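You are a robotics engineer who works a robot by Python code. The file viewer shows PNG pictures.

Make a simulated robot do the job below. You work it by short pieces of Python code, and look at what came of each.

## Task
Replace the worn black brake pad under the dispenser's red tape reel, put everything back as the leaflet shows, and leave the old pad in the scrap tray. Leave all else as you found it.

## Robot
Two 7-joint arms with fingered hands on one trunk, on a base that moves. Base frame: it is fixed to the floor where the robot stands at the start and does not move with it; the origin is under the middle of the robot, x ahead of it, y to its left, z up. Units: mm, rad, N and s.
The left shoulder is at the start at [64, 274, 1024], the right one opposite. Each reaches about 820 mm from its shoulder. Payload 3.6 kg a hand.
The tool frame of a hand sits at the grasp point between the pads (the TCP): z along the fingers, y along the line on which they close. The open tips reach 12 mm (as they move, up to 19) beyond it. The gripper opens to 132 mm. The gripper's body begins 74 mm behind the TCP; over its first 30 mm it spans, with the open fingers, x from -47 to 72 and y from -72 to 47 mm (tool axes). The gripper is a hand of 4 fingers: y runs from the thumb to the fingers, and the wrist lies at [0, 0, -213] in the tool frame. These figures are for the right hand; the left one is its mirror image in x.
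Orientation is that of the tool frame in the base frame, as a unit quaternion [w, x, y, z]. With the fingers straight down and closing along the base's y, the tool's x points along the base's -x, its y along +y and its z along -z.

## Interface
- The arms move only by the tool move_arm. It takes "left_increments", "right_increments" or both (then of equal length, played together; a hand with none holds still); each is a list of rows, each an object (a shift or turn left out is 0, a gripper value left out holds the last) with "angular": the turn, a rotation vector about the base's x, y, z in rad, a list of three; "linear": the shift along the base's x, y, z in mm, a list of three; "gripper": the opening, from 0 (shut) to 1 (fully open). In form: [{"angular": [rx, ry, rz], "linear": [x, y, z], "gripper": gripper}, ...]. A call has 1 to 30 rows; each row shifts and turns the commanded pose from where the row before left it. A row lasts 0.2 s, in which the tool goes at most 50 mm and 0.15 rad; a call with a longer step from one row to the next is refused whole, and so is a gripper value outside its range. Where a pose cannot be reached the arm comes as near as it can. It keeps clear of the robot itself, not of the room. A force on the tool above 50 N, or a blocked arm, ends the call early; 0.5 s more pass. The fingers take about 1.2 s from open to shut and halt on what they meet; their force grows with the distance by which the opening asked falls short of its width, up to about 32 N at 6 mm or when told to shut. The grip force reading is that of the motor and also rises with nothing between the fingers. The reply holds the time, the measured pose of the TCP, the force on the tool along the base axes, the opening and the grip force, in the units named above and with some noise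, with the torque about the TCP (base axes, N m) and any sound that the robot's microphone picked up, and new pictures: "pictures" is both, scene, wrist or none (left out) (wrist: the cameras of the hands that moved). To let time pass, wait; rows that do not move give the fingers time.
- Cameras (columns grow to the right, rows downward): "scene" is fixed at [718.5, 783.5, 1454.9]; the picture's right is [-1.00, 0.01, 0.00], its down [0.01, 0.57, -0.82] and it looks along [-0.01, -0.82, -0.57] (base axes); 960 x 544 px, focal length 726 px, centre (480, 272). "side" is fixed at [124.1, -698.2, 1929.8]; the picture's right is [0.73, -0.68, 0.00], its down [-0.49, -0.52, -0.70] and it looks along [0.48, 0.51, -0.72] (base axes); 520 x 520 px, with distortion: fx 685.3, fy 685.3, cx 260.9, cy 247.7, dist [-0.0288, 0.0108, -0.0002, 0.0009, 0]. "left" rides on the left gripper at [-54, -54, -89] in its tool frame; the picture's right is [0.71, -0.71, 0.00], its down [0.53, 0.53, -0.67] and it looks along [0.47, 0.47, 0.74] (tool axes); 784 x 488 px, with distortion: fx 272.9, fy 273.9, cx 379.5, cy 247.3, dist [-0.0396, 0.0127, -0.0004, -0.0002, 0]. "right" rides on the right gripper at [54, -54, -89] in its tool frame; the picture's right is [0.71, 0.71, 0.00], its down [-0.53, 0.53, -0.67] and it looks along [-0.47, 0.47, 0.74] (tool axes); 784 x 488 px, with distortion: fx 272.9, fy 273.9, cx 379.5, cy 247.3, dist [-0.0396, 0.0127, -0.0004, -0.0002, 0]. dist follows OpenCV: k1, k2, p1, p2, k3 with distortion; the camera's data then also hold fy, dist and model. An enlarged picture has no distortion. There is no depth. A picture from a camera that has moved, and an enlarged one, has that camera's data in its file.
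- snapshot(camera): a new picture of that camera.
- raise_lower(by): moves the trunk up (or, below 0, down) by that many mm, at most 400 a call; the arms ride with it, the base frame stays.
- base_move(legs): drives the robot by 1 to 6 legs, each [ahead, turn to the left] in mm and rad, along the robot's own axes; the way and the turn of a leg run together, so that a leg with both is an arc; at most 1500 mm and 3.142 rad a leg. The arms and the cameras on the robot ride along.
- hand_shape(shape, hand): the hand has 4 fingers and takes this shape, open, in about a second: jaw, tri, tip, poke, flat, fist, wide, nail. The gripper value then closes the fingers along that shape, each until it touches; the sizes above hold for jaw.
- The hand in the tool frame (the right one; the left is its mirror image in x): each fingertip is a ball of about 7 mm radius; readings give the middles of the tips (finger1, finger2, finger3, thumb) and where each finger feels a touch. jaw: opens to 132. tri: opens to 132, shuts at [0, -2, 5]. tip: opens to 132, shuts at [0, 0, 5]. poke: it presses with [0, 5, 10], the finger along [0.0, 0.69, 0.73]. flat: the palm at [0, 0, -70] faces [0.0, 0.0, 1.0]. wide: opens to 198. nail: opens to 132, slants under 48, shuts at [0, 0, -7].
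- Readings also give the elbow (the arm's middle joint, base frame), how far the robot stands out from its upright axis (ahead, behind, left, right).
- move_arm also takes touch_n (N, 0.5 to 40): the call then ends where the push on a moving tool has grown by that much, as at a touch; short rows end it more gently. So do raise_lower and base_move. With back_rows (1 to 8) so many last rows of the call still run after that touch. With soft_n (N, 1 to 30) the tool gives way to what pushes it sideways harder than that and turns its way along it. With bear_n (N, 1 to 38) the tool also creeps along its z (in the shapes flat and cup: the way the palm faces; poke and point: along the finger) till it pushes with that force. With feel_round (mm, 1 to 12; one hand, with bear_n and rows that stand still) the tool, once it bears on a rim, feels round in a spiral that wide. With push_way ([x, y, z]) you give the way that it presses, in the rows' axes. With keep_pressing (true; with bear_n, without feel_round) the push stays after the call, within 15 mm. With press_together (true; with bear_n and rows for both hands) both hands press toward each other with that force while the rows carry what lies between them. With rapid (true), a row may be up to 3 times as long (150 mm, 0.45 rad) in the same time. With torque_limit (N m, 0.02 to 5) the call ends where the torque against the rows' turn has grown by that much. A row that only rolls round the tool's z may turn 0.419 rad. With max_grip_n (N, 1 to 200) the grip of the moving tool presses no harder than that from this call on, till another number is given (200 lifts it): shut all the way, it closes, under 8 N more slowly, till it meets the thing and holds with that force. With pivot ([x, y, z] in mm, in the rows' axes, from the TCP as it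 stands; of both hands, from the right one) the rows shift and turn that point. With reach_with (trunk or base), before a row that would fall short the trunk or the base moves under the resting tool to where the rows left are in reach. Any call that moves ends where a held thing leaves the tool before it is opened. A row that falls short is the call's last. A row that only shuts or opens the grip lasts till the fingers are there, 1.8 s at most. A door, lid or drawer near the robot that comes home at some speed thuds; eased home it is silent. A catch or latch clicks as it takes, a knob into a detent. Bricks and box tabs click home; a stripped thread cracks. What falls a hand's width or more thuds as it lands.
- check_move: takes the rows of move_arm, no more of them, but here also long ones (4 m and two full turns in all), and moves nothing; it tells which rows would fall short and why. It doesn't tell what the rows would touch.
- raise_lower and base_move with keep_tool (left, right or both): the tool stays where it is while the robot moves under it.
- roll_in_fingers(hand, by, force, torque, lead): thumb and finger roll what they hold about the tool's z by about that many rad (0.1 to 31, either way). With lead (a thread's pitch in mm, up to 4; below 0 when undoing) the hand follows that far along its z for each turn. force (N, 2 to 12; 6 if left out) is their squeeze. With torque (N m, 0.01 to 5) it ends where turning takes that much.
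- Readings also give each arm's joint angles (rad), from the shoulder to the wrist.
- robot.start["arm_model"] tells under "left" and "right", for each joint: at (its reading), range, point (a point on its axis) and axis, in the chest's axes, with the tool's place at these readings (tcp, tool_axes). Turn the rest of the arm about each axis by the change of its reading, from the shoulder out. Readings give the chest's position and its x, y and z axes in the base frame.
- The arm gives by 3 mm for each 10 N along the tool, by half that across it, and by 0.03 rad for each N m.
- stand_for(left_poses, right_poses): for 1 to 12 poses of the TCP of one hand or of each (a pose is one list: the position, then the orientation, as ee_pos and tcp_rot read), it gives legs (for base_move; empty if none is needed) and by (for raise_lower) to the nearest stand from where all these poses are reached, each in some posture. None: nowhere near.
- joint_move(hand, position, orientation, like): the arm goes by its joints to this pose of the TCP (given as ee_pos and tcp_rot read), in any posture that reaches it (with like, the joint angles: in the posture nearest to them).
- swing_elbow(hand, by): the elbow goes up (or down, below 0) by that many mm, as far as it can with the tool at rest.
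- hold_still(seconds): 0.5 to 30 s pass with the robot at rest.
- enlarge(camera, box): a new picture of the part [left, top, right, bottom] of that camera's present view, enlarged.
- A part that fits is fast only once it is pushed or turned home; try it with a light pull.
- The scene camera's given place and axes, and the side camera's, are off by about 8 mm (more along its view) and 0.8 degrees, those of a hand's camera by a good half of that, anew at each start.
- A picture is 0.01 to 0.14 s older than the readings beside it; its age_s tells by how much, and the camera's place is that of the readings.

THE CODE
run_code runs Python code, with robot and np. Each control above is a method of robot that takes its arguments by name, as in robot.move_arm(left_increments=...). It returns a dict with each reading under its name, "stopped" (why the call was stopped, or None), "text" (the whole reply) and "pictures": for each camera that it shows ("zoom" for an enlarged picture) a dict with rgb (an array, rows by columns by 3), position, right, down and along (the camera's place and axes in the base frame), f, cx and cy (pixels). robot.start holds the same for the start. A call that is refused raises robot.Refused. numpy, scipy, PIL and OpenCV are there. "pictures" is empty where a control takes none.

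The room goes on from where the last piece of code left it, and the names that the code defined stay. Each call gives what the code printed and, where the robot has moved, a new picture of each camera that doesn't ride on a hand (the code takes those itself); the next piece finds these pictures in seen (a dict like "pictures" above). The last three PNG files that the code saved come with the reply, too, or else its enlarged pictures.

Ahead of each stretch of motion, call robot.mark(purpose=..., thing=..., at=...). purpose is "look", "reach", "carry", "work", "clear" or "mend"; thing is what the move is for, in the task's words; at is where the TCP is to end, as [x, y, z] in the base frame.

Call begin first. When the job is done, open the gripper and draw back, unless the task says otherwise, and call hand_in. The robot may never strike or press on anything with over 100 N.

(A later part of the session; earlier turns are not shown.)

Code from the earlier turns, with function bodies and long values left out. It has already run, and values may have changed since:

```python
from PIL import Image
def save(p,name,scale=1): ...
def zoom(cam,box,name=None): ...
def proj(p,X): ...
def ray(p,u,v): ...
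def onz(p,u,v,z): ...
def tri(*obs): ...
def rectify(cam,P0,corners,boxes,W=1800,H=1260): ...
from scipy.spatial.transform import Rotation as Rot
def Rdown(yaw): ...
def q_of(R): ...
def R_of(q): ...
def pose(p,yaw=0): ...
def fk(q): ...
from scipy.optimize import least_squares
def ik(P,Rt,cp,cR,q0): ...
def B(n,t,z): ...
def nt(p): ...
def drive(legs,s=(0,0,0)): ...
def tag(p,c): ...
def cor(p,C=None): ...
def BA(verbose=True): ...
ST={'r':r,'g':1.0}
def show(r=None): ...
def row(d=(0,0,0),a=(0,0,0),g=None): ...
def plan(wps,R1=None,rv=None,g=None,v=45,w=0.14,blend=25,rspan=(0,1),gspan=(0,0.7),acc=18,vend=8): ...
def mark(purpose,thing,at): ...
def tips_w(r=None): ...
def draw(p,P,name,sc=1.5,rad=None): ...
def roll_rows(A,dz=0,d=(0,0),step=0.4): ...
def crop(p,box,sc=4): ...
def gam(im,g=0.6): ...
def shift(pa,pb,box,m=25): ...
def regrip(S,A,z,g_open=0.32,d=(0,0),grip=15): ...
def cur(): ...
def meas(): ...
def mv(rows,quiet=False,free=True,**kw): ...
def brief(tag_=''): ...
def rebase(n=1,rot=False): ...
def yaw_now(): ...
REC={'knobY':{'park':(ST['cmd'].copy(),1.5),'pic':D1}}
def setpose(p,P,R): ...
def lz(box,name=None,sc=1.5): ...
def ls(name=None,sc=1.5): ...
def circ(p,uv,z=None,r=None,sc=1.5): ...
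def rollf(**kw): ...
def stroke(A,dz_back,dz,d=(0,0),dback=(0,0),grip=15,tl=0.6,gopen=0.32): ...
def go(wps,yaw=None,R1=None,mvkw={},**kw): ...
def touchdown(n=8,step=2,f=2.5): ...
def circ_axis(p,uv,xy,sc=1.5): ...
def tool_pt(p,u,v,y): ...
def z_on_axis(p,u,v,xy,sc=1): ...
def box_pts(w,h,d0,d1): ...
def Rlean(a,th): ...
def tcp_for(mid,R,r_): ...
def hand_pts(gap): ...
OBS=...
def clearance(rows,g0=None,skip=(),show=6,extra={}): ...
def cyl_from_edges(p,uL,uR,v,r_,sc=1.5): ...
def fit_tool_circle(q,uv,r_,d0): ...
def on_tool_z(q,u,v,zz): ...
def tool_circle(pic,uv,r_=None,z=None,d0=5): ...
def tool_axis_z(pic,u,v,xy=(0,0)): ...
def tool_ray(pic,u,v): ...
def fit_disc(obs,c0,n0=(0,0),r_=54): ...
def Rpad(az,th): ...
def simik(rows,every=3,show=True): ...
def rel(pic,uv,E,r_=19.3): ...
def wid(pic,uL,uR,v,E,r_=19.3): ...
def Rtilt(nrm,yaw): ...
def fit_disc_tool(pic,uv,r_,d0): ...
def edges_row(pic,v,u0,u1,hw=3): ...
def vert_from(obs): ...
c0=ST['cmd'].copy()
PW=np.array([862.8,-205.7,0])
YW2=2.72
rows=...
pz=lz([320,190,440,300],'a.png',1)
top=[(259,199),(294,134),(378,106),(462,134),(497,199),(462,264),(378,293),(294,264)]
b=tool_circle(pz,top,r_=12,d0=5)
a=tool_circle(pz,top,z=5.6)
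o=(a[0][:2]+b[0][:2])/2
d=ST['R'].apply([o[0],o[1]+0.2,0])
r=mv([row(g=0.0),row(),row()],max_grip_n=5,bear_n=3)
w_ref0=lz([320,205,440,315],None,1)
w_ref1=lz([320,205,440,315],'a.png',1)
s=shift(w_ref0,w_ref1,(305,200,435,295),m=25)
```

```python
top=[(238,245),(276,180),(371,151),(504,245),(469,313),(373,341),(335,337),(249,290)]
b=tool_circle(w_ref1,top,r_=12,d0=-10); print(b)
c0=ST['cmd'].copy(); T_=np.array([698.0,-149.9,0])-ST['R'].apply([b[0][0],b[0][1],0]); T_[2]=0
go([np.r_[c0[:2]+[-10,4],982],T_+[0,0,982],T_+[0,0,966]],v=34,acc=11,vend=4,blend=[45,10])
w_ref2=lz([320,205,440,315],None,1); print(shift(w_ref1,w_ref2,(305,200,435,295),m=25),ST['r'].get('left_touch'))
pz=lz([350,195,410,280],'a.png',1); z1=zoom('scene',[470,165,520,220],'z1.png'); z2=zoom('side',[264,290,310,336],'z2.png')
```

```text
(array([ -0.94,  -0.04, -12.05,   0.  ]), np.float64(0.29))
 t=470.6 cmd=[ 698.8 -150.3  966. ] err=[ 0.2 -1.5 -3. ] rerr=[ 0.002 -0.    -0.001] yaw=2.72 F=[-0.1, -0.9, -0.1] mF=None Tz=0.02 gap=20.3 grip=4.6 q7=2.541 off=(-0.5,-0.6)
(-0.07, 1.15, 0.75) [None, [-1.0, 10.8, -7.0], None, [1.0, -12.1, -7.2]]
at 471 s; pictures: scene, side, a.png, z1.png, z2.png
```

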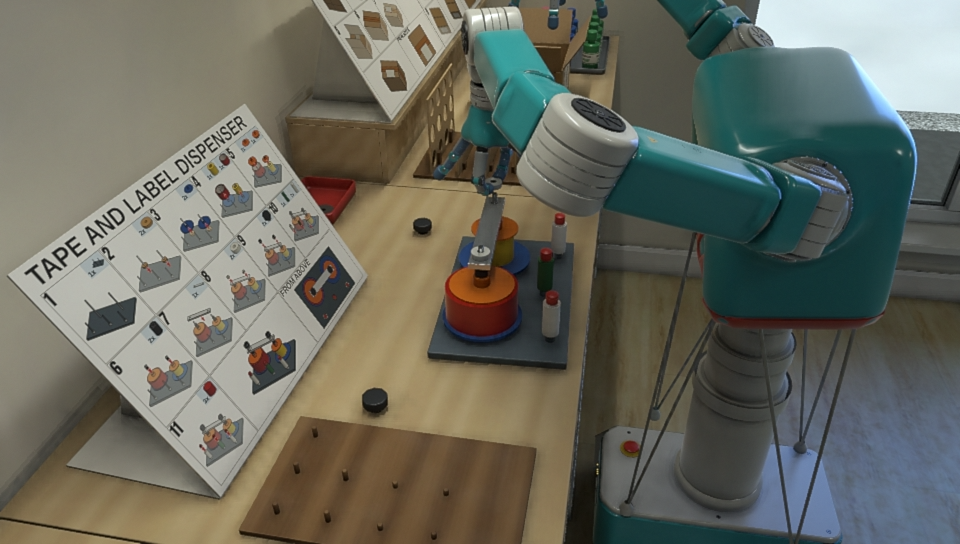

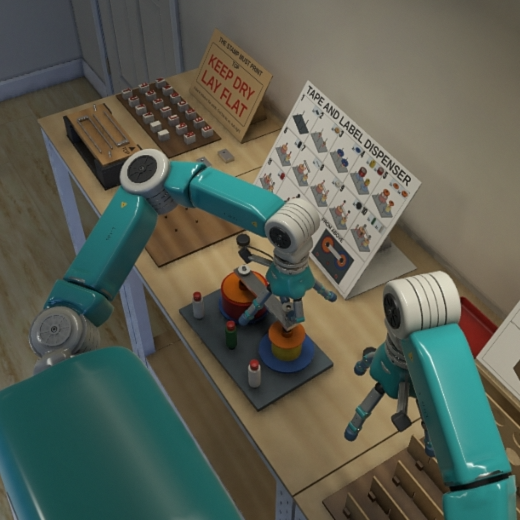

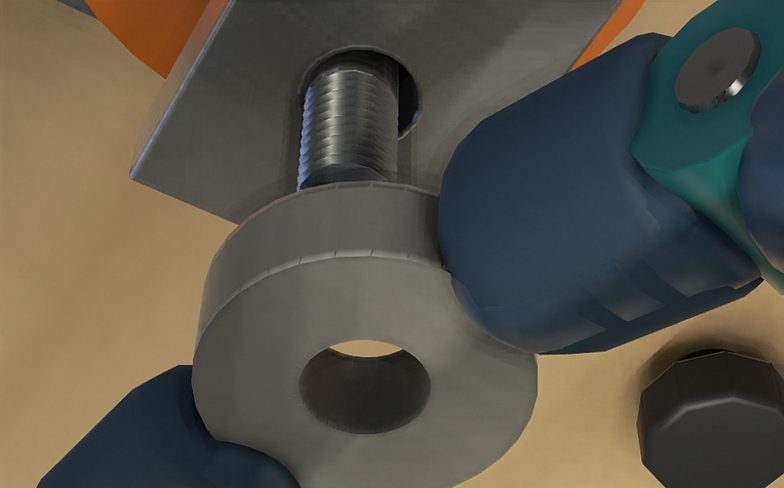

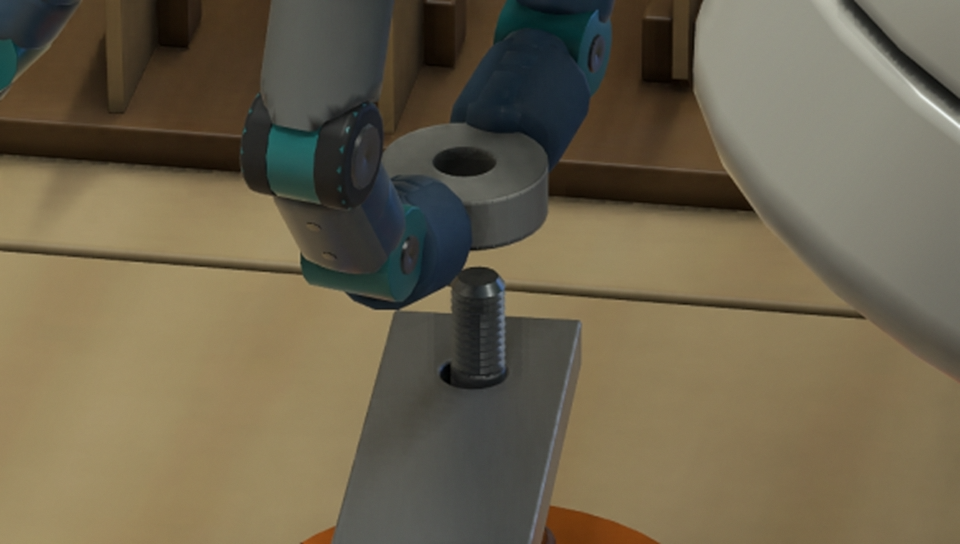

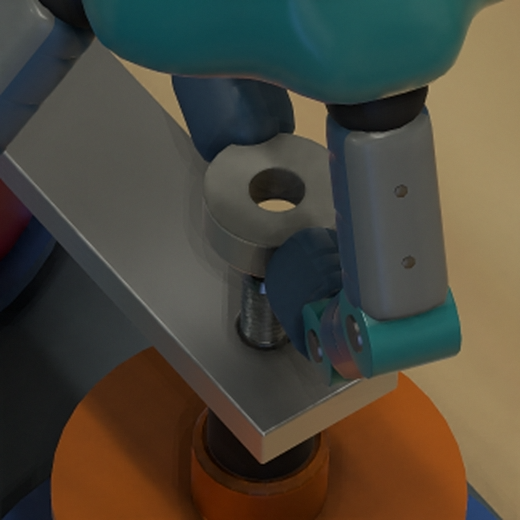

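```python
z1c=cor(tag(z1,'scene')); z2c=cor(tag(z2,'side'))
Wf,e=tri((z1c,465,161),(z2c,277,187)); print('washer',Wf,e)
SYf=vert_from([(z1c,478.5,290),(z1c,479.5,350),(z2c,262.5,335)]); print('spindle',SYf)
print(proj(z2c,[[698.7,-150.3,941]]),proj(z1c,[[698.7,-150.3,956]]))
top=[(192,370),(230,298),(300,262),(365,256),(430,265),(538,375),(515,440),(205,425)]
print('washer',circ(pz,top,r=12,sc=1))
print('spindle',cyl_from_edges(pz,300,398,150,3.9,sc=1),onz(cor(pz),352,68,942.5))
```

```text
washer [ 700.4 -150.2  975.5] [0.1, 0.1]
spindle (array([ 698.31, -150.31]), array([-0.07,  0.07,  0.  ]))
[[264.37828856 327.80900802]] [[476.24063315 280.68861434]]
washer (array([ 698.11, -150.13,  977.81,   12.  ]), 0.08)
spindle [ 695.72 -148.58    0.  ] [ 695.53000896 -148.22980218  942.5       ]
at 471 s; pictures: none, as the robot has not moved
```

```python
r=mv([row([-1.9,-0.3,-2])]+[row([0,0,-4.5])]*4+[row([0,0,-2])]+[row([0,0,-1.5])]*4,touch_n=2.5,quiet=True)
if r['stopped']: ST['cmd'][2]=meas()[0][2]+1.5
brief('down'); print(r.get('left_touch'))
pz=lz([320,205,440,315],'a.png',1)
```

```text
STOPPED: stopped in row 10 (left hand): the force on the tool changed by as much as was asked; the commanded pose now lies on the row's line, as far along as the tool got | off [-0.  -1.4  0.7] [ 0.002 -0.    -0.001]
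down t=473.2 cmd=[ 696.9 -150.6  940.2] err=[-0.  -1.4 -1.5] rerr=[ 0.002 -0.    -0.001] yaw=2.72 F=[0.9, 0.2, 2.6] mF=None Tz=-0.02 gap=19.8 grip=5.1 q7=2.566 off=(-1.1,-0.8)
[None, [-1.9, 11.5, -1.3], None, [0.9, -12.3, -1.6]]
at 473 s; pictures: scene, side, a.png
```

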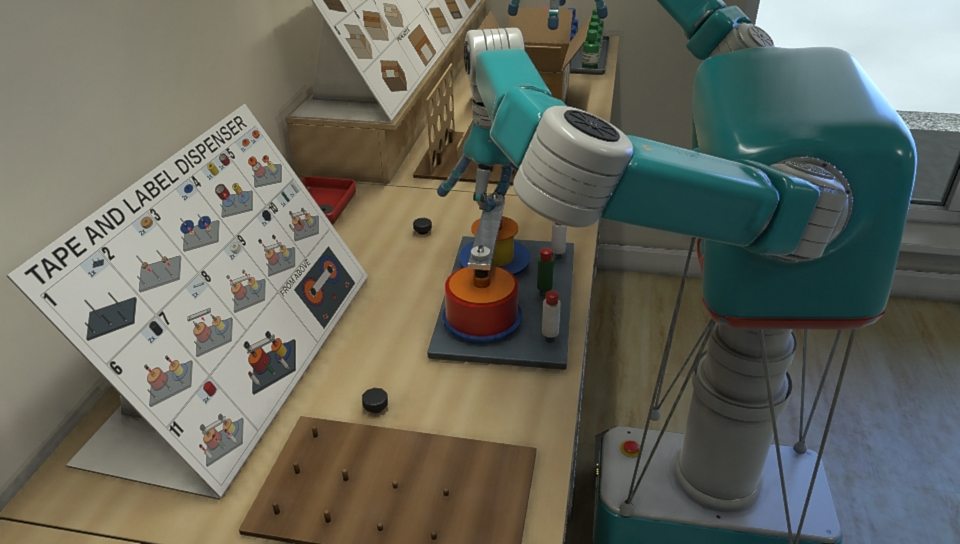

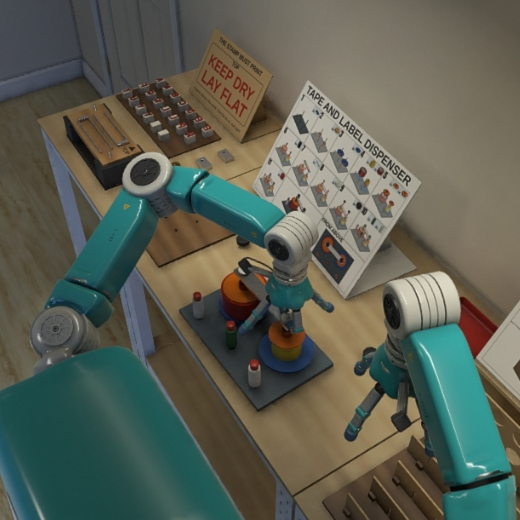

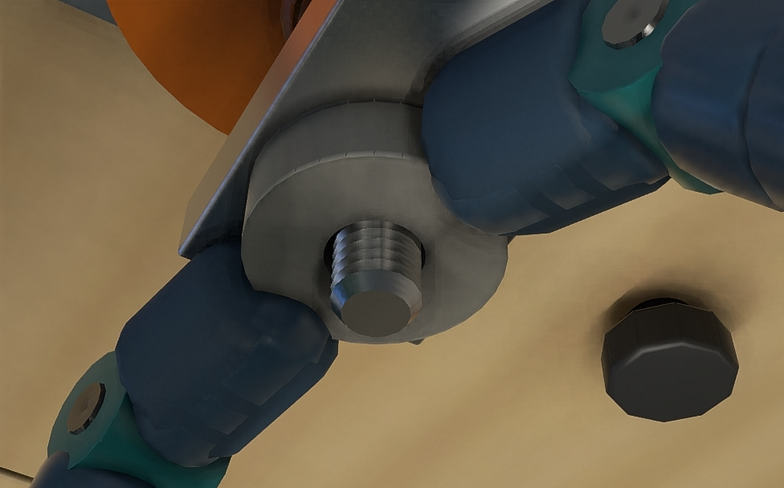

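```python
mark('clear','second white washer',np.r_[ST['cmd'][:2],970])
mv([row([0,0,0.7],g=34/132)],quiet=True,max_grip_n=20)
c0=ST['cmd'].copy(); PK=np.array([813.8,-267.6,0]); YK=2.9; OBS.pop('washerY',None)
mark('reach','black knob',PK+[0,0,840])
rows=plan([np.r_[c0[:2],982],PK+[-5,5,970],PK+[0,0,872]],rv=[0,0,YK-ST['yaw']],g=1.0,v=42,acc=15,vend=7,blend=[15,45],rspan=(0.15,0.8),gspan=(0.3,0.5))
clearance(rows,g0=50/132,skip=('table','reelR','spindleR'),show=4)
mv(rows); ST['yaw']=YK
r=robot.hand_shape(shape='jaw',hand='left'); ST['r']=r; ST['g']=1.0; brief('jaw')
p=ls('l.png'); pz=lz([320,140,440,250],'a.png',1); Image.fromarray(gam(pz['rgb'],0.7)).save('a.png')
```

```text
[('spindleY', (11.7, 'f1', 2)), ('spacerY', (12.5, 'th', 0)), ('capY', (30.2, 'f1', 0)), ('discY', (52.1, 'f1', 9))]
 t=477.2 cmd=[ 813.8 -267.6  872. ] err=[ 1.4 -0.3 -4. ] rerr=[ 0.002  0.004 -0.005] yaw=2.90 F=[1.0, 0.3, 0.3] mF=None Tz=0.03 gap=132.1 grip=0.0 q7=2.407 off=(-1.1,0.2)
jaw t=478.1 cmd=[ 813.8 -267.6  872. ] err=[ 1.3 -0.4 -3.8] rerr=[ 0.002  0.004 -0.007] yaw=2.90 F=[-0.3, 0.3, -1.0] mF=None Tz=-0.02 gap=132.0 grip=0.1 q7=2.407 off=(-1.3,0.2)
at 478 s; pictures: scene, side, l.png, a.png
```

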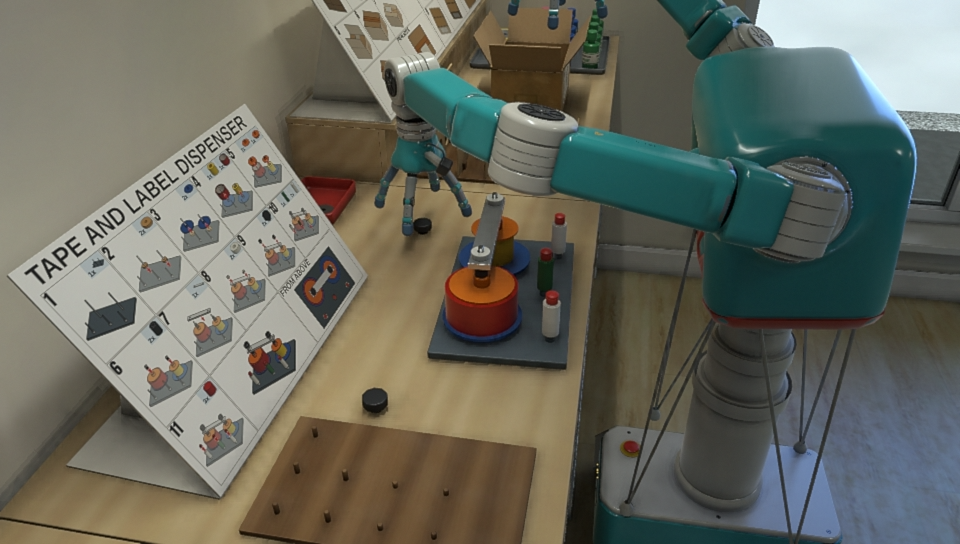

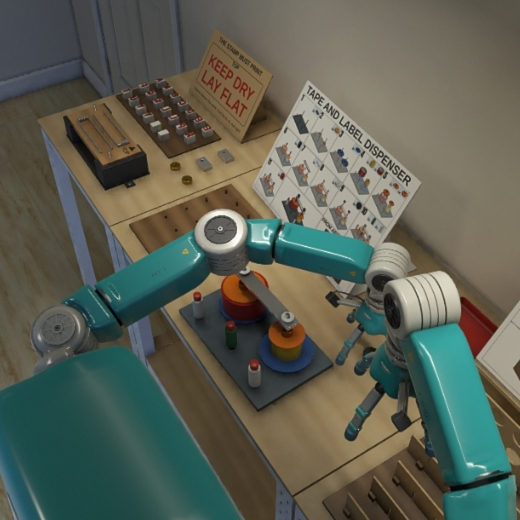

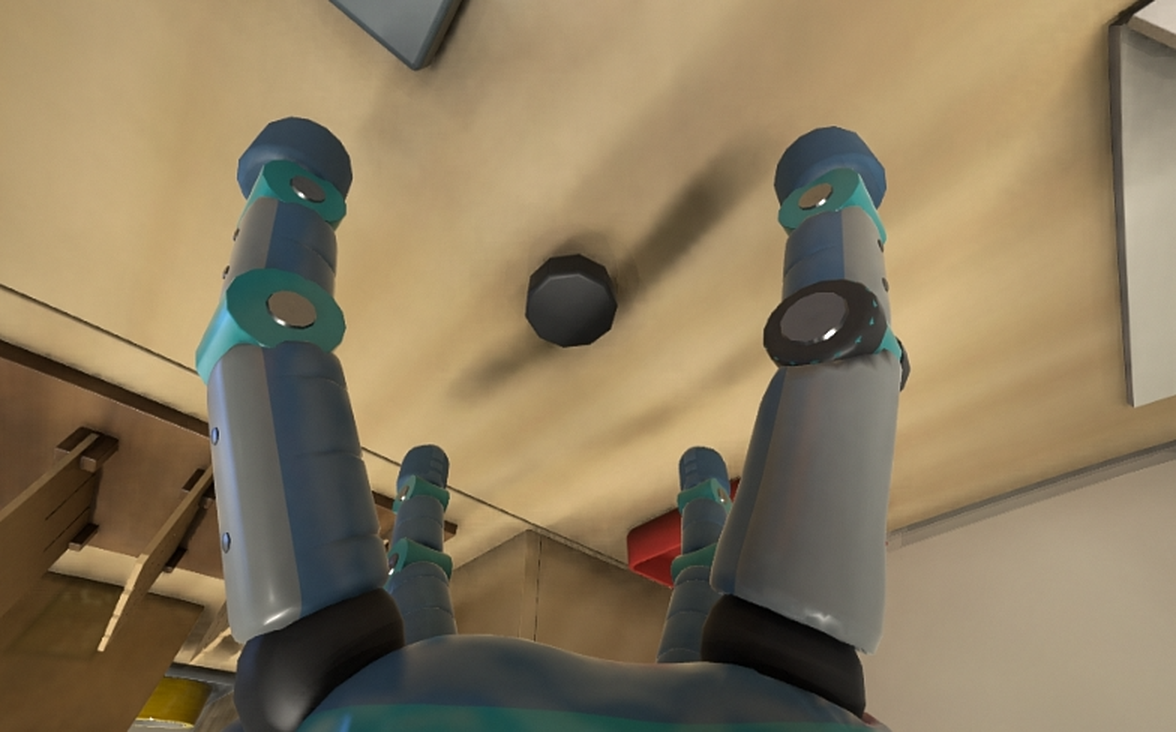

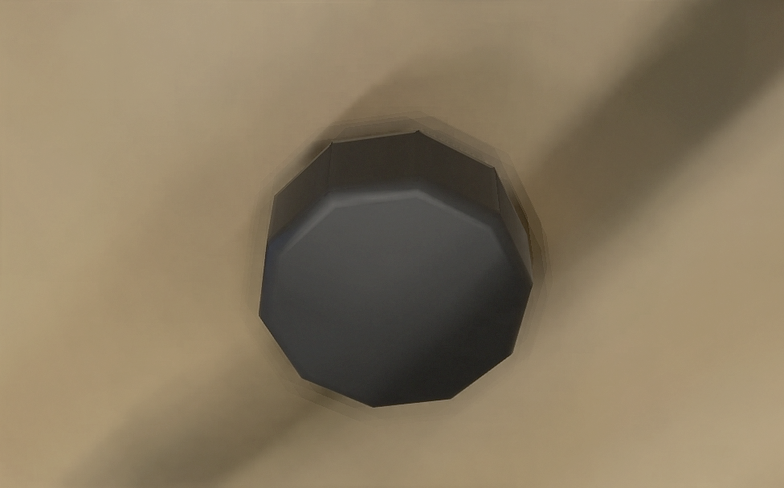

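```python
topc=[(259,316),(302,377),(375,407),(452,399),(513,353),(532,284)]
botc=[(274,197),(333,143),(419,130),(495,167)]
def corners(pic,uv,zz):
    return np.array([(lambda o,d:(o+d*(zz-o[2])/d[2])[:2])(*tool_ray(pic,u,v)) for u,v in uv])
for zz in (26,27.5,29):
    a=tool_circle(pz,topc,z=zz); b=tool_circle(pz,botc,z=zz+10.5); print(zz,a,b)
a=tool_circle(pz,topc,z=27.5)[0]; C_=corners(pz,topc,27.5)-a[:2]; print(np.degrees(np.arctan2(C_[:,1],C_[:,0])).round(1))
print(REC['knobY']['park'])
```

```text
26 (array([ 0.23, -1.66,  0.  , 15.58]), np.float64(0.12)) (array([ 0.46, -1.58, -0.  , 15.98]), np.float64(0.06))
27.5 (array([ 0.95, -0.95, -0.  , 15.78]), np.float64(0.12)) (array([ 1.11, -0.92, -0.  , 16.17]), np.float64(0.06))
29 (array([ 1.66, -0.23,  0.  , 15.99]), np.float64(0.12)) (array([ 1.77, -0.27, -0.  , 16.36]), np.float64(0.06))
[127.2  90.4  53.6  18.5 -17.9 -54.1]
(array([ 814.7311091 , -266.10753441,  836.        ]), 1.5)
at 478 s; pictures: none, as the robot has not moved
```

```python
d=ST['R'].apply([1.0,-0.95,0]); GO=44/132
mv([row(d*0.5+[0,0,-2],g=GO),row(d*0.5+[0,0,-3]),row([0,0,-5]),row([0,0,-6]),row([0,0,-6]),row([0,0,-5]),row([0,0,-2.5])],max_grip_n=14)
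r=mv([row(g=0.0),row()],max_grip_n=14); print(r.get('left_touch'),r['left_fingertips'])
k_ref0=lz([310,190,450,320],None,1)
mark('carry','black knob',[696.2,-150.2,975])
mv([row([0,0,4]),row([0,0,8]),row([0,0,8])],quiet=True)
k_ref1=lz([310,190,450,320],'a.png',1); Image.fromarray(gam(k_ref1['rgb'],0.7)).save('a.png'); s=shift(k_ref0,k_ref1,(270,130,500,320),m=25); print(s,ST['r'].get('left_touch'))
```

```text
t=480.0 cmd=[ 815.  -266.9  842.5] err=[ 0.4 -1.6 -2.6] rerr=[ 0.002  0.004 -0.007] yaw=2.90 F=[0.4, -0.5, -0.5] mF=None Tz=0.0 gap=48.1 grip=8.2 q7=2.414 off=(0.3,-4.6)
 t=481.5 cmd=[ 815.  -266.9  842.5] err=[ 0.4 -1.6 -2.2] rerr=[ 0.002  0.004 -0.005] yaw=2.90 F=[-1.1, -0.9, 0.2] mF=[-0.11, 0.11, 0.2] Tz=0.02 gap=27.3 grip=14.1 q7=2.414 off=(-1.1,-2.4)
[[-15.5, -0.8, 6.5], [-0.3, 12.9, 6.3], [13.7, -0.8, 5.9], [-0.2, -17.6, 5.3]] [[-20.1, 0.5, 4.9], [0.7, 17.6, 5.1], [18.0, 0.1, 4.3], [0.0, -22.5, 5.5]]
(-0.01, -0.08, 0.93) [[-16.3, -1.2, 6.2], [-0.4, 13.3, 6.1], [14.3, -1.3, 6.2], [-1.4, -17.5, 4.9]]
at 483 s; pictures: scene, side, a.png
```

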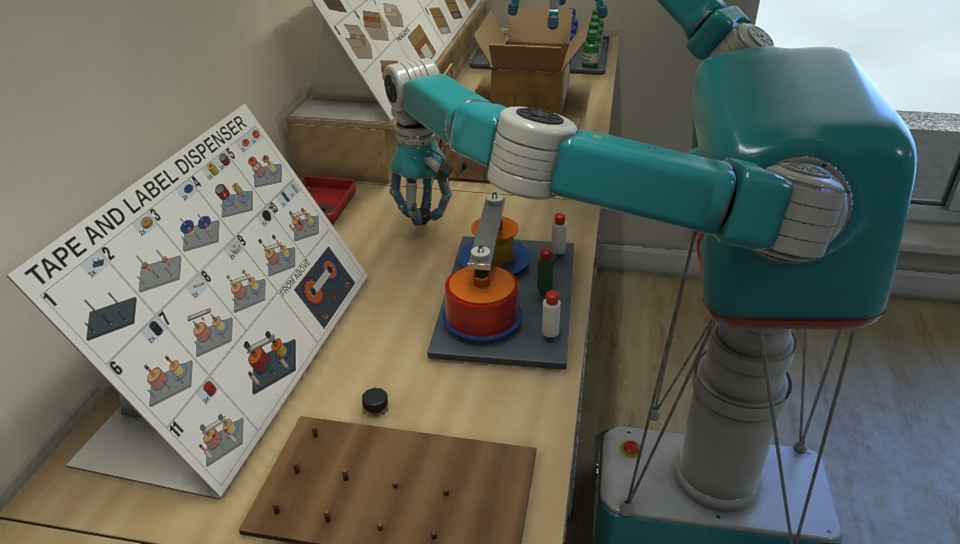

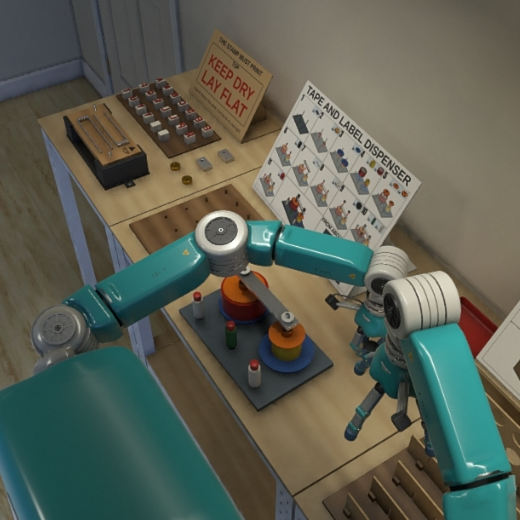

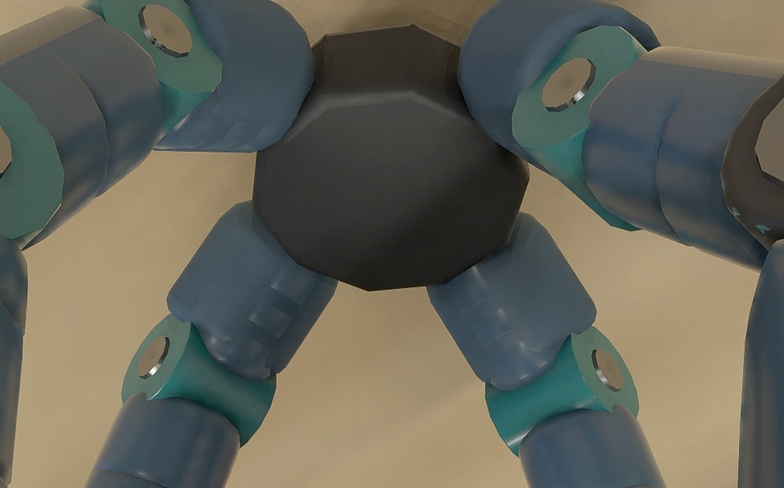

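```python
topc=[(253,197),(296,261),(368,291),(447,284),(507,243),(529,178)]
for zz in (-3,-2,-1): print(zz,tool_circle(k_ref1,topc,z=zz),corners(k_ref1,[(327,34),(414,25)],zz+10.5).round(2).tolist())
print(tool_circle(k_ref1,topc,r_=15.8,d0=-2))
KO=np.array([-1.1,-2.3,0])
c0=ST['cmd'].copy(); SYc=np.array([696.2,-150.2,0]); T_=SYc-ST['R'].apply(KO); T_[2]=0
go([np.r_[c0[:2]+[-5,5],996],T_+[0,0,996],T_+[0,0,984]],v=34,acc=11,vend=4,blend=[45,10])
k_ref2=lz([310,190,450,320],None,1); print(shift(k_ref1,k_ref2,(270,130,500,320),m=25))
pz=lz([330,150,430,290],'a.png',1); z1=zoom('scene',[470,160,520,220],'z1.png'); z2=zoom('side',[264,285,314,335],'z2.png')
```

```text
-3 (array([-1.5 , -3.09, -0.  , 15.26]), np.float64(0.2)) [[-16.71, -8.21], [-10.86, -15.77]]
-2 (array([-0.89, -2.46,  0.  , 15.44]), np.float64(0.2)) [[-16.32, -7.71], [-10.41, -15.35]]
-1 (array([-0.27, -1.84,  0.  , 15.62]), np.float64(0.21)) [[-15.93, -7.21], [-9.96, -14.92]]
(array([ 0.35, -1.22,  0.01,  0.  ]), np.float64(0.21))
 t=485.4 cmd=[ 696.7 -152.7  984. ] err=[-0.6  0.2 -2. ] rerr=[ 0.002  0.004 -0.005] yaw=2.90 F=[0.6, -1.2, 0.9] mF=None Tz=-0.03 gap=28.3 grip=13.7 q7=2.717 off=(-1.1,-2.2)
(0.06, 0.12, 0.9)
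at 485 s; pictures: scene, side, a.png, z1.png, z2.png
```

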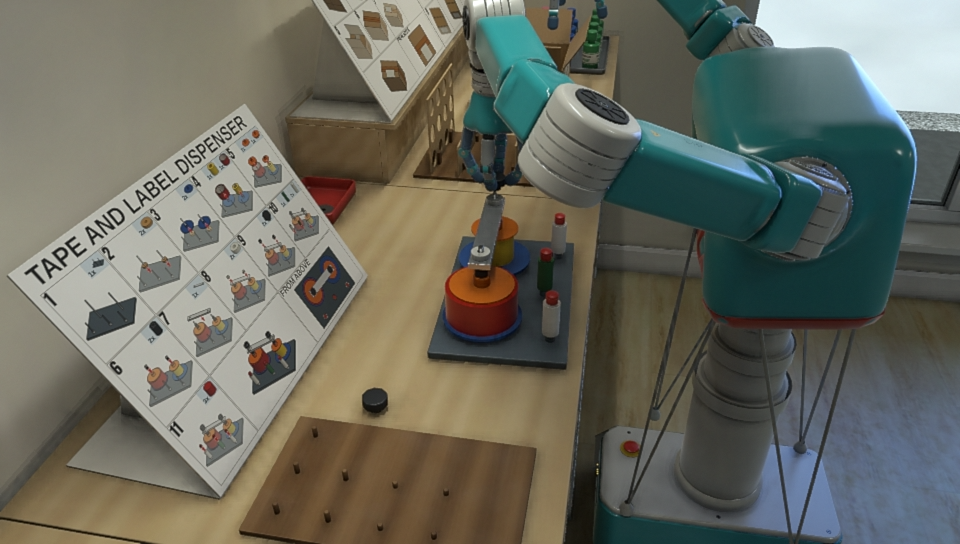

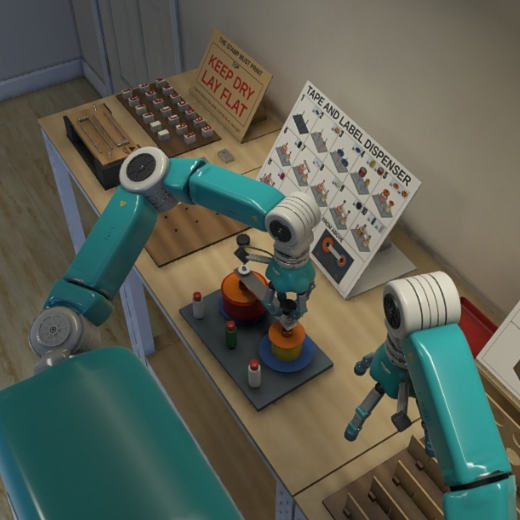

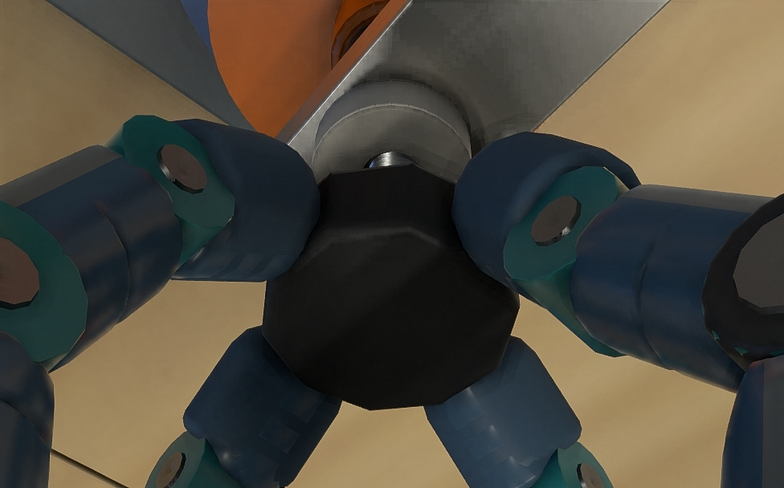

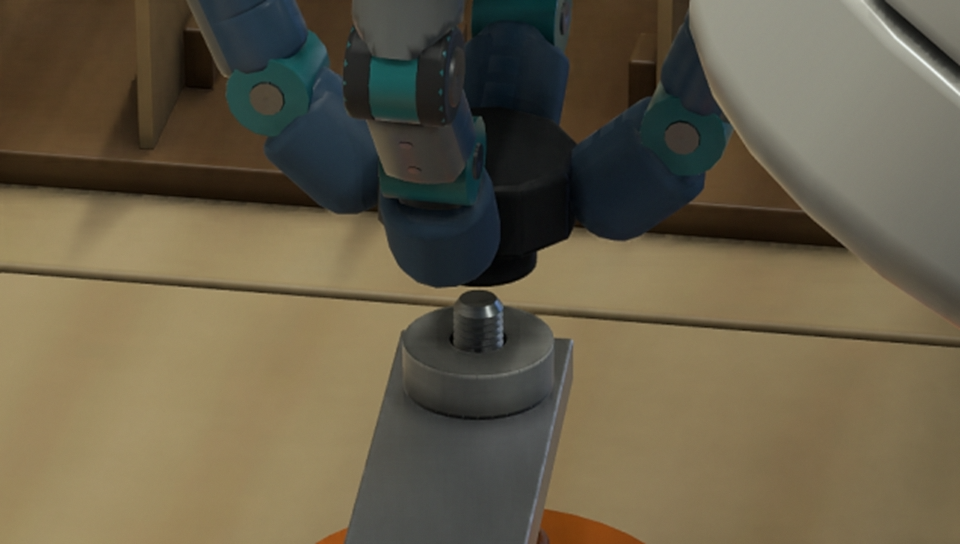

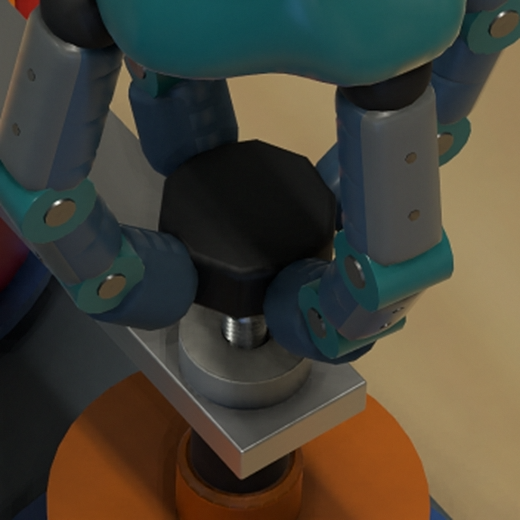

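```python
z1c=cor(tag(z1,'scene')); z2c=cor(tag(z2,'side'))
print('spindle',vert_from([(z1c,478.5,300),(z1c,479,335),(z2c,244.7,330)]))
cs=[(165,183),(204,151),(255,139),(305,157),(334,196),(330,237),(160,222)]
for z_ in (982,983,984):
    P_=np.array([onz(z2c,u,v,z_) for u,v in cs]); s=least_squares(lambda c:np.linalg.norm(P_[:,:2]-c[:2],axis=1)-c[2],[698,-150,16]); print(z_,s.x.round(2),np.abs(s.fun).max().round(2))
print('knob',vert_from([(z1c,476.5,165),(z2c,247.5,205)]))
print('washer by hand cam',circ(pz,[(313,165),(322,135),(350,111),(392,103),(435,113),(462,138),(469,160)],z=951,sc=1),'knob',(ST['cmd']+ST['R'].apply(KO)).round(2))
def turn_rows(A,dz=0,off=None,d=(0,0),step=0.4):
    rows=roll_rows(A,dz,d,step); R_=ST['R']
    if off is not None:
        for w in rows:
            Rn=Rot.from_rotvec(w['angular'])*R_; w['linear']=[float(x) for x in np.array(w['linear'])-(Rn.apply(off)-R_.apply(off))]; R_=Rn
    return rows
try: print(robot.check_move(left_increments=turn_rows(-5.5,-1.1,KO))['text'][:300])
except Exception as ex: print(ex)
print([l for l in ST['r']['text'].split('\n') if 'allow' in l])
```

```text
spindle (array([ 698.35, -150.76]), array([-0.04,  0.04,  0.  ]))
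982 [ 698.16 -150.58   15.49] 0.48
983 [ 697.55 -151.16   15.47] 0.48
984 [ 696.94 -151.73   15.46] 0.48
knob (array([ 698.69, -149.93]), array([ 0., -0.]))
washer by hand cam (array([ 696.77, -151.09,  951.  ,   11.76]), 0.2) knob [ 696.2 -150.2  984. ]
every row is in reach
left fingertips at the last pose, as now bent (base frame): [[682.0, -163.0, 975.0], [708.0, -167.0, 975.0], [714.0, -143.0, 975.0], [688.0, -134.0, 976.0]]
["left joints allow a turn about the tool's z of: [5.76, -0.349]"]
at 485 s; pictures: scene, side
```

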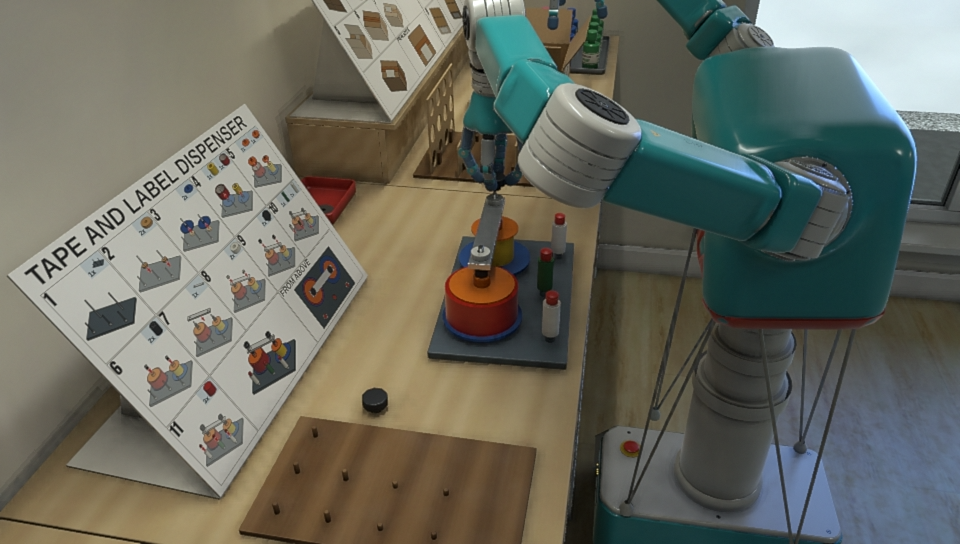

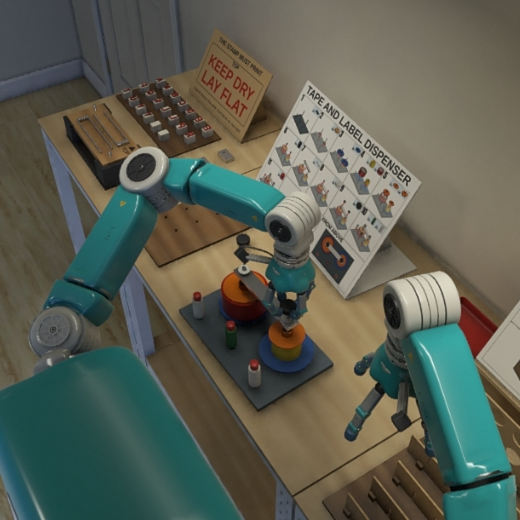

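```python
r=mv([row([0,-0.4,-3]),row([0,0,-3])]+[row([0,0,-1.2])]*8,touch_n=3,quiet=True)
if r['stopped']: ST['cmd'][2]=meas()[0][2]+1.5
brief('down'); print(r.get('left_touch'))
z1=zoom('scene',[470,160,520,220],'z1.png'); z2=zoom('side',[264,285,314,335],'z2.png')
```

```text
STOPPED: stopped in row 6 (left hand): the force on the tool changed by as much as was asked; the commanded pose now lies on the row's line, as far along as the tool got | off [ 0.4 -0.5  5.9] [ 0.002  0.004 -0.007]
down t=487.1 cmd=[ 696.7 -153.1  975.8] err=[ 0.4 -0.5 -1.5] rerr=[ 0.002  0.004 -0.007] yaw=2.90 F=[0.5, 0.5, 0.5] mF=None Tz=-0.01 gap=28.4 grip=14.2 q7=2.721 off=(-1.2,-2.2)
[[-16.5, -1.1, 5.4], [-1.0, 13.4, 6.1], [13.9, -0.9, 5.5], [-1.0, -18.2, 5.0]]
at 487 s; pictures: scene, side, z1.png, z2.png
```

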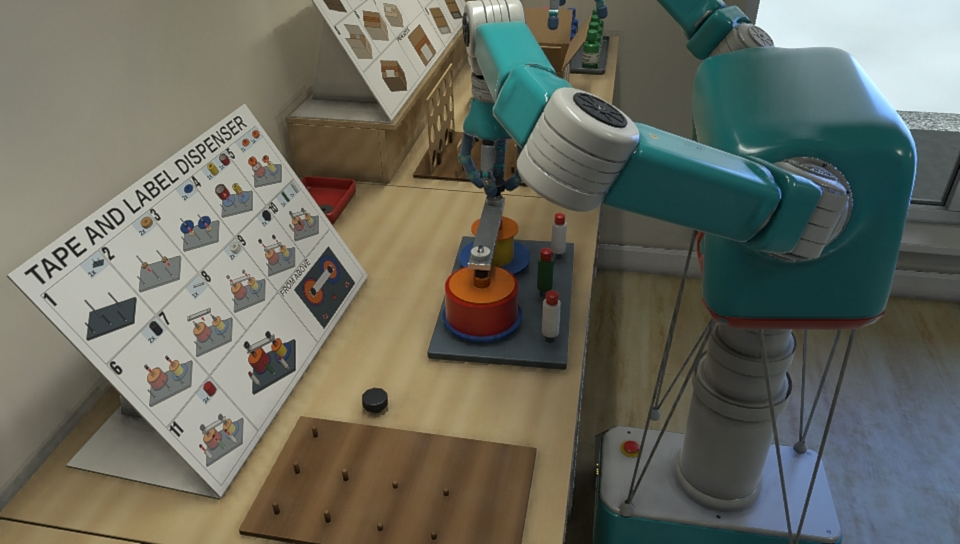

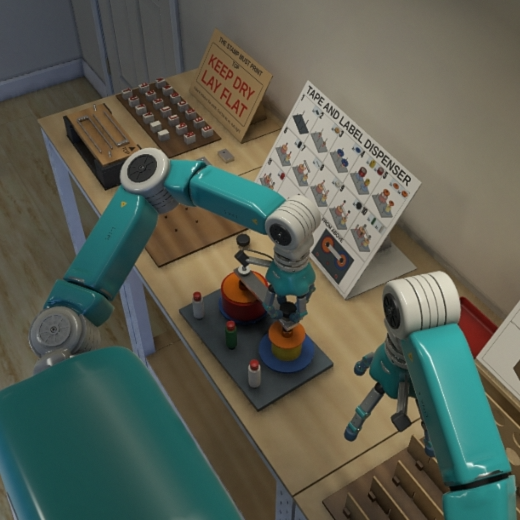

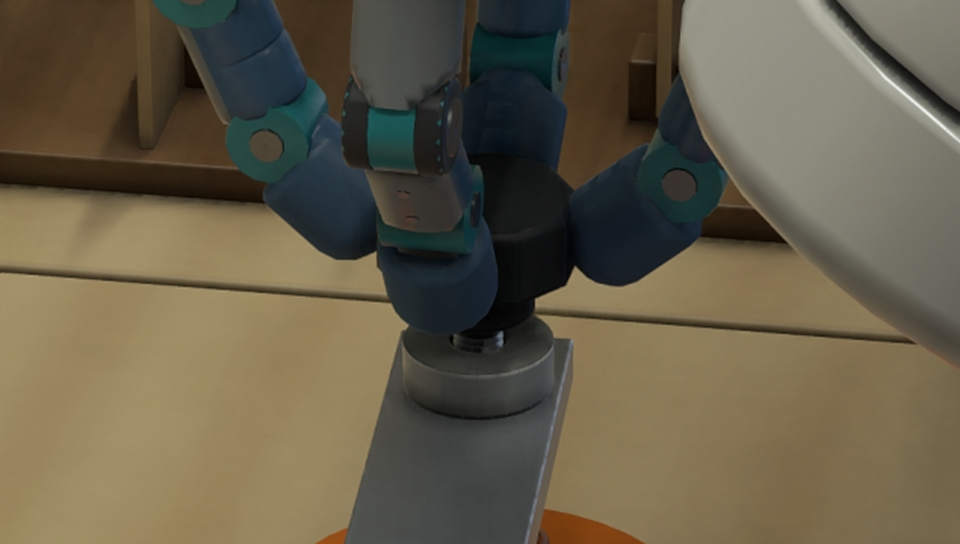

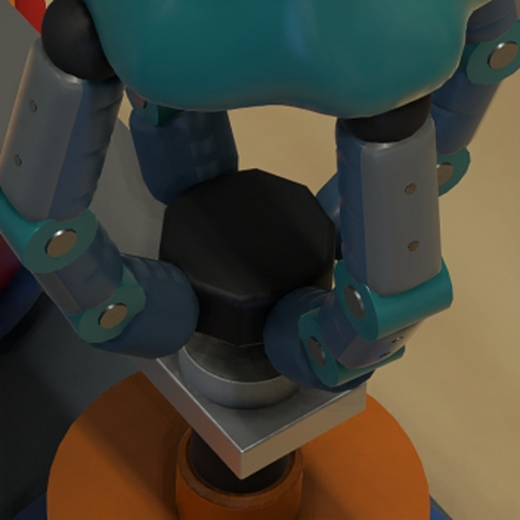

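```python
a=zoom('scene',[470,160,520,220],'a.png')
b=zoom('side',[264,285,314,335],'b.png')
c=robot.snapshot(camera='left'); save(c['pictures']['left'],'c.png',1.5)
print(turn_rows(-5.5,-1.1,KO)[:3], len(turn_rows(-5.5,-1.1,KO)))
brief()
```

```text
[{'linear': [-0.588855396931734, -0.05214081463215958, -0.04647887323943662], 'angular': [0.0, 0.0, -0.2323943661971831]}, {'linear': [-0.9573410193800757, 0.21563207122913308, -0.07746478873239437], 'angular': [0.0, 0.0, -0.38732394366197187]}, {'linear': [-0.8049774050025595, 0.5612578685110734, -0.07746478873239437], 'angular': [0.0, 0.0, -0.38732394366197187]}] 15
 t=487.1 cmd=[ 696.7 -153.1  975.8] err=[ 0.4 -0.5 -1.5] rerr=[ 0.002  0.004 -0.007] yaw=2.90 F=[0.5, 0.5, 0.5] mF=None Tz=-0.01 gap=28.4 grip=14.2 q7=2.721 off=(-1.2,-2.2)
at 487 s; pictures: a.png, b.png, c.png
```

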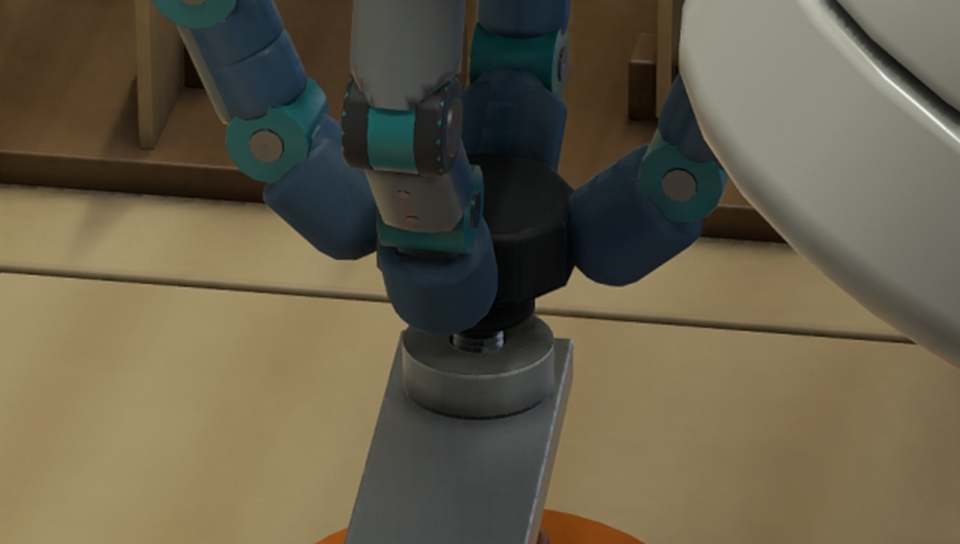

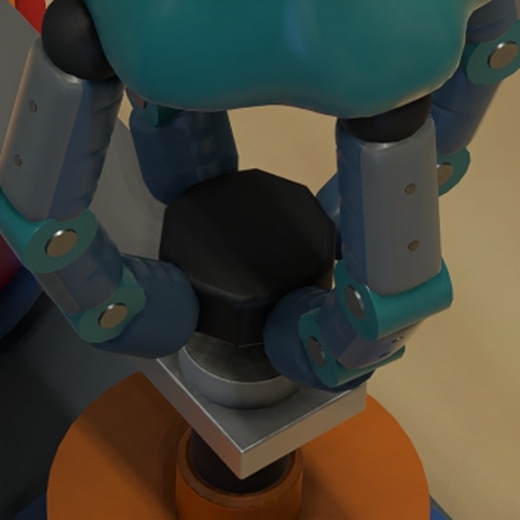

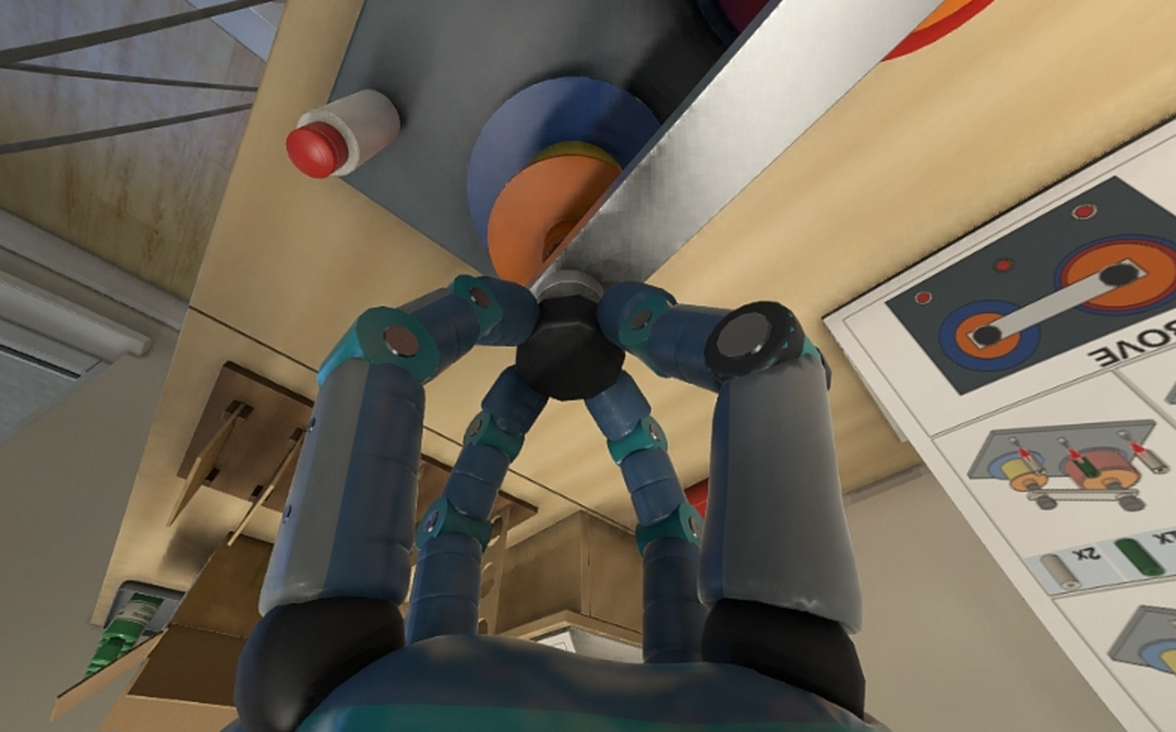

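```python
mark('work','black knob: screw it down on the yellow-side spindle',(696.2,-150.4,965))
z0=meas()[0][2] if isinstance(meas(),tuple) else None
print(z0)
r=mv(turn_rows(-5.5,-0.8,KO),quiet=True,bear_n=3,torque_limit=0.3)
print(ST['r']['text'][:1500])
a=zoom('scene',[470,160,520,220],'a.png')
b=zoom('side',[264,285,314,335],'b.png')
```

```text
974.3
clock: 490.9
left_ee_pos: [699.4, -152.6, 971.9]
left_tcp_rot: [-0.001, 0.964, 0.267, -0.002]
left_force: [2.5, 2.7, 1.7]
left_torque: [-0.03, -0.05, 0.0]
left_finger_gap: 28.5
left_grip_force: 13.8
left_shape: jaw
left_fingertips: [[-18.8, -0.2, 4.4], [0.7, 17.6, 5.1], [17.7, -0.4, 6.4], [-0.5, -22.1, 4.0]]
left_touch: [[-16.0, -1.1, 5.0], [0.2, 13.0, 5.1], [14.9, -1.0, 6.0], [-1.3, -17.9, 3.7]]
left_joint angles: [1.613, 0.827, -0.787, 1.759, -1.382, 2.032, -2.662]
left_elbow: [654.2, 103.0, 1051.0]
right_ee_pos: [588.0, -460.5, 1126.6]
right_tcp_rot: [0.0, 0.089, 0.996, 0.001]
right_force: [-0.4, 0.3, -1.0]
right_torque: [-0.03, -0.03, 0.0]
right_finger_gap: 131.6
right_grip_force: 0.2
right_shape: jaw
right_fingertips: [[72.0, 0.6, 4.8], [-0.1, 72.6, 5.0], [-72.2, -0.5, 4.5], [-0.2, -72.9, 4.8]]
right_joint angles: [2.197, 1.007, -1.143, 1.581, -0.925, 1.995, 2.831]
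right_elbow: [444.9, -676.4, 1209.6]
left joints allow a turn about the tool's z of: [0.349, -5.76]
trunk travel left (down, up): [-275.0, 400.0]
robot x, y, heading: [238.9, -230.4, -0.177]
stands out: [487.0, 260.0, 472.0, 469.0]
chest position: [261.9, -235.3, 998.4]
chest axes: [[0.9775, -0.1762, -0.116], [0.1774, 0.9841, -0.0003], [0.1142, -0.0203, 0.9933]]
at 491 s; pictures: scene, side, a.png, b.png
```

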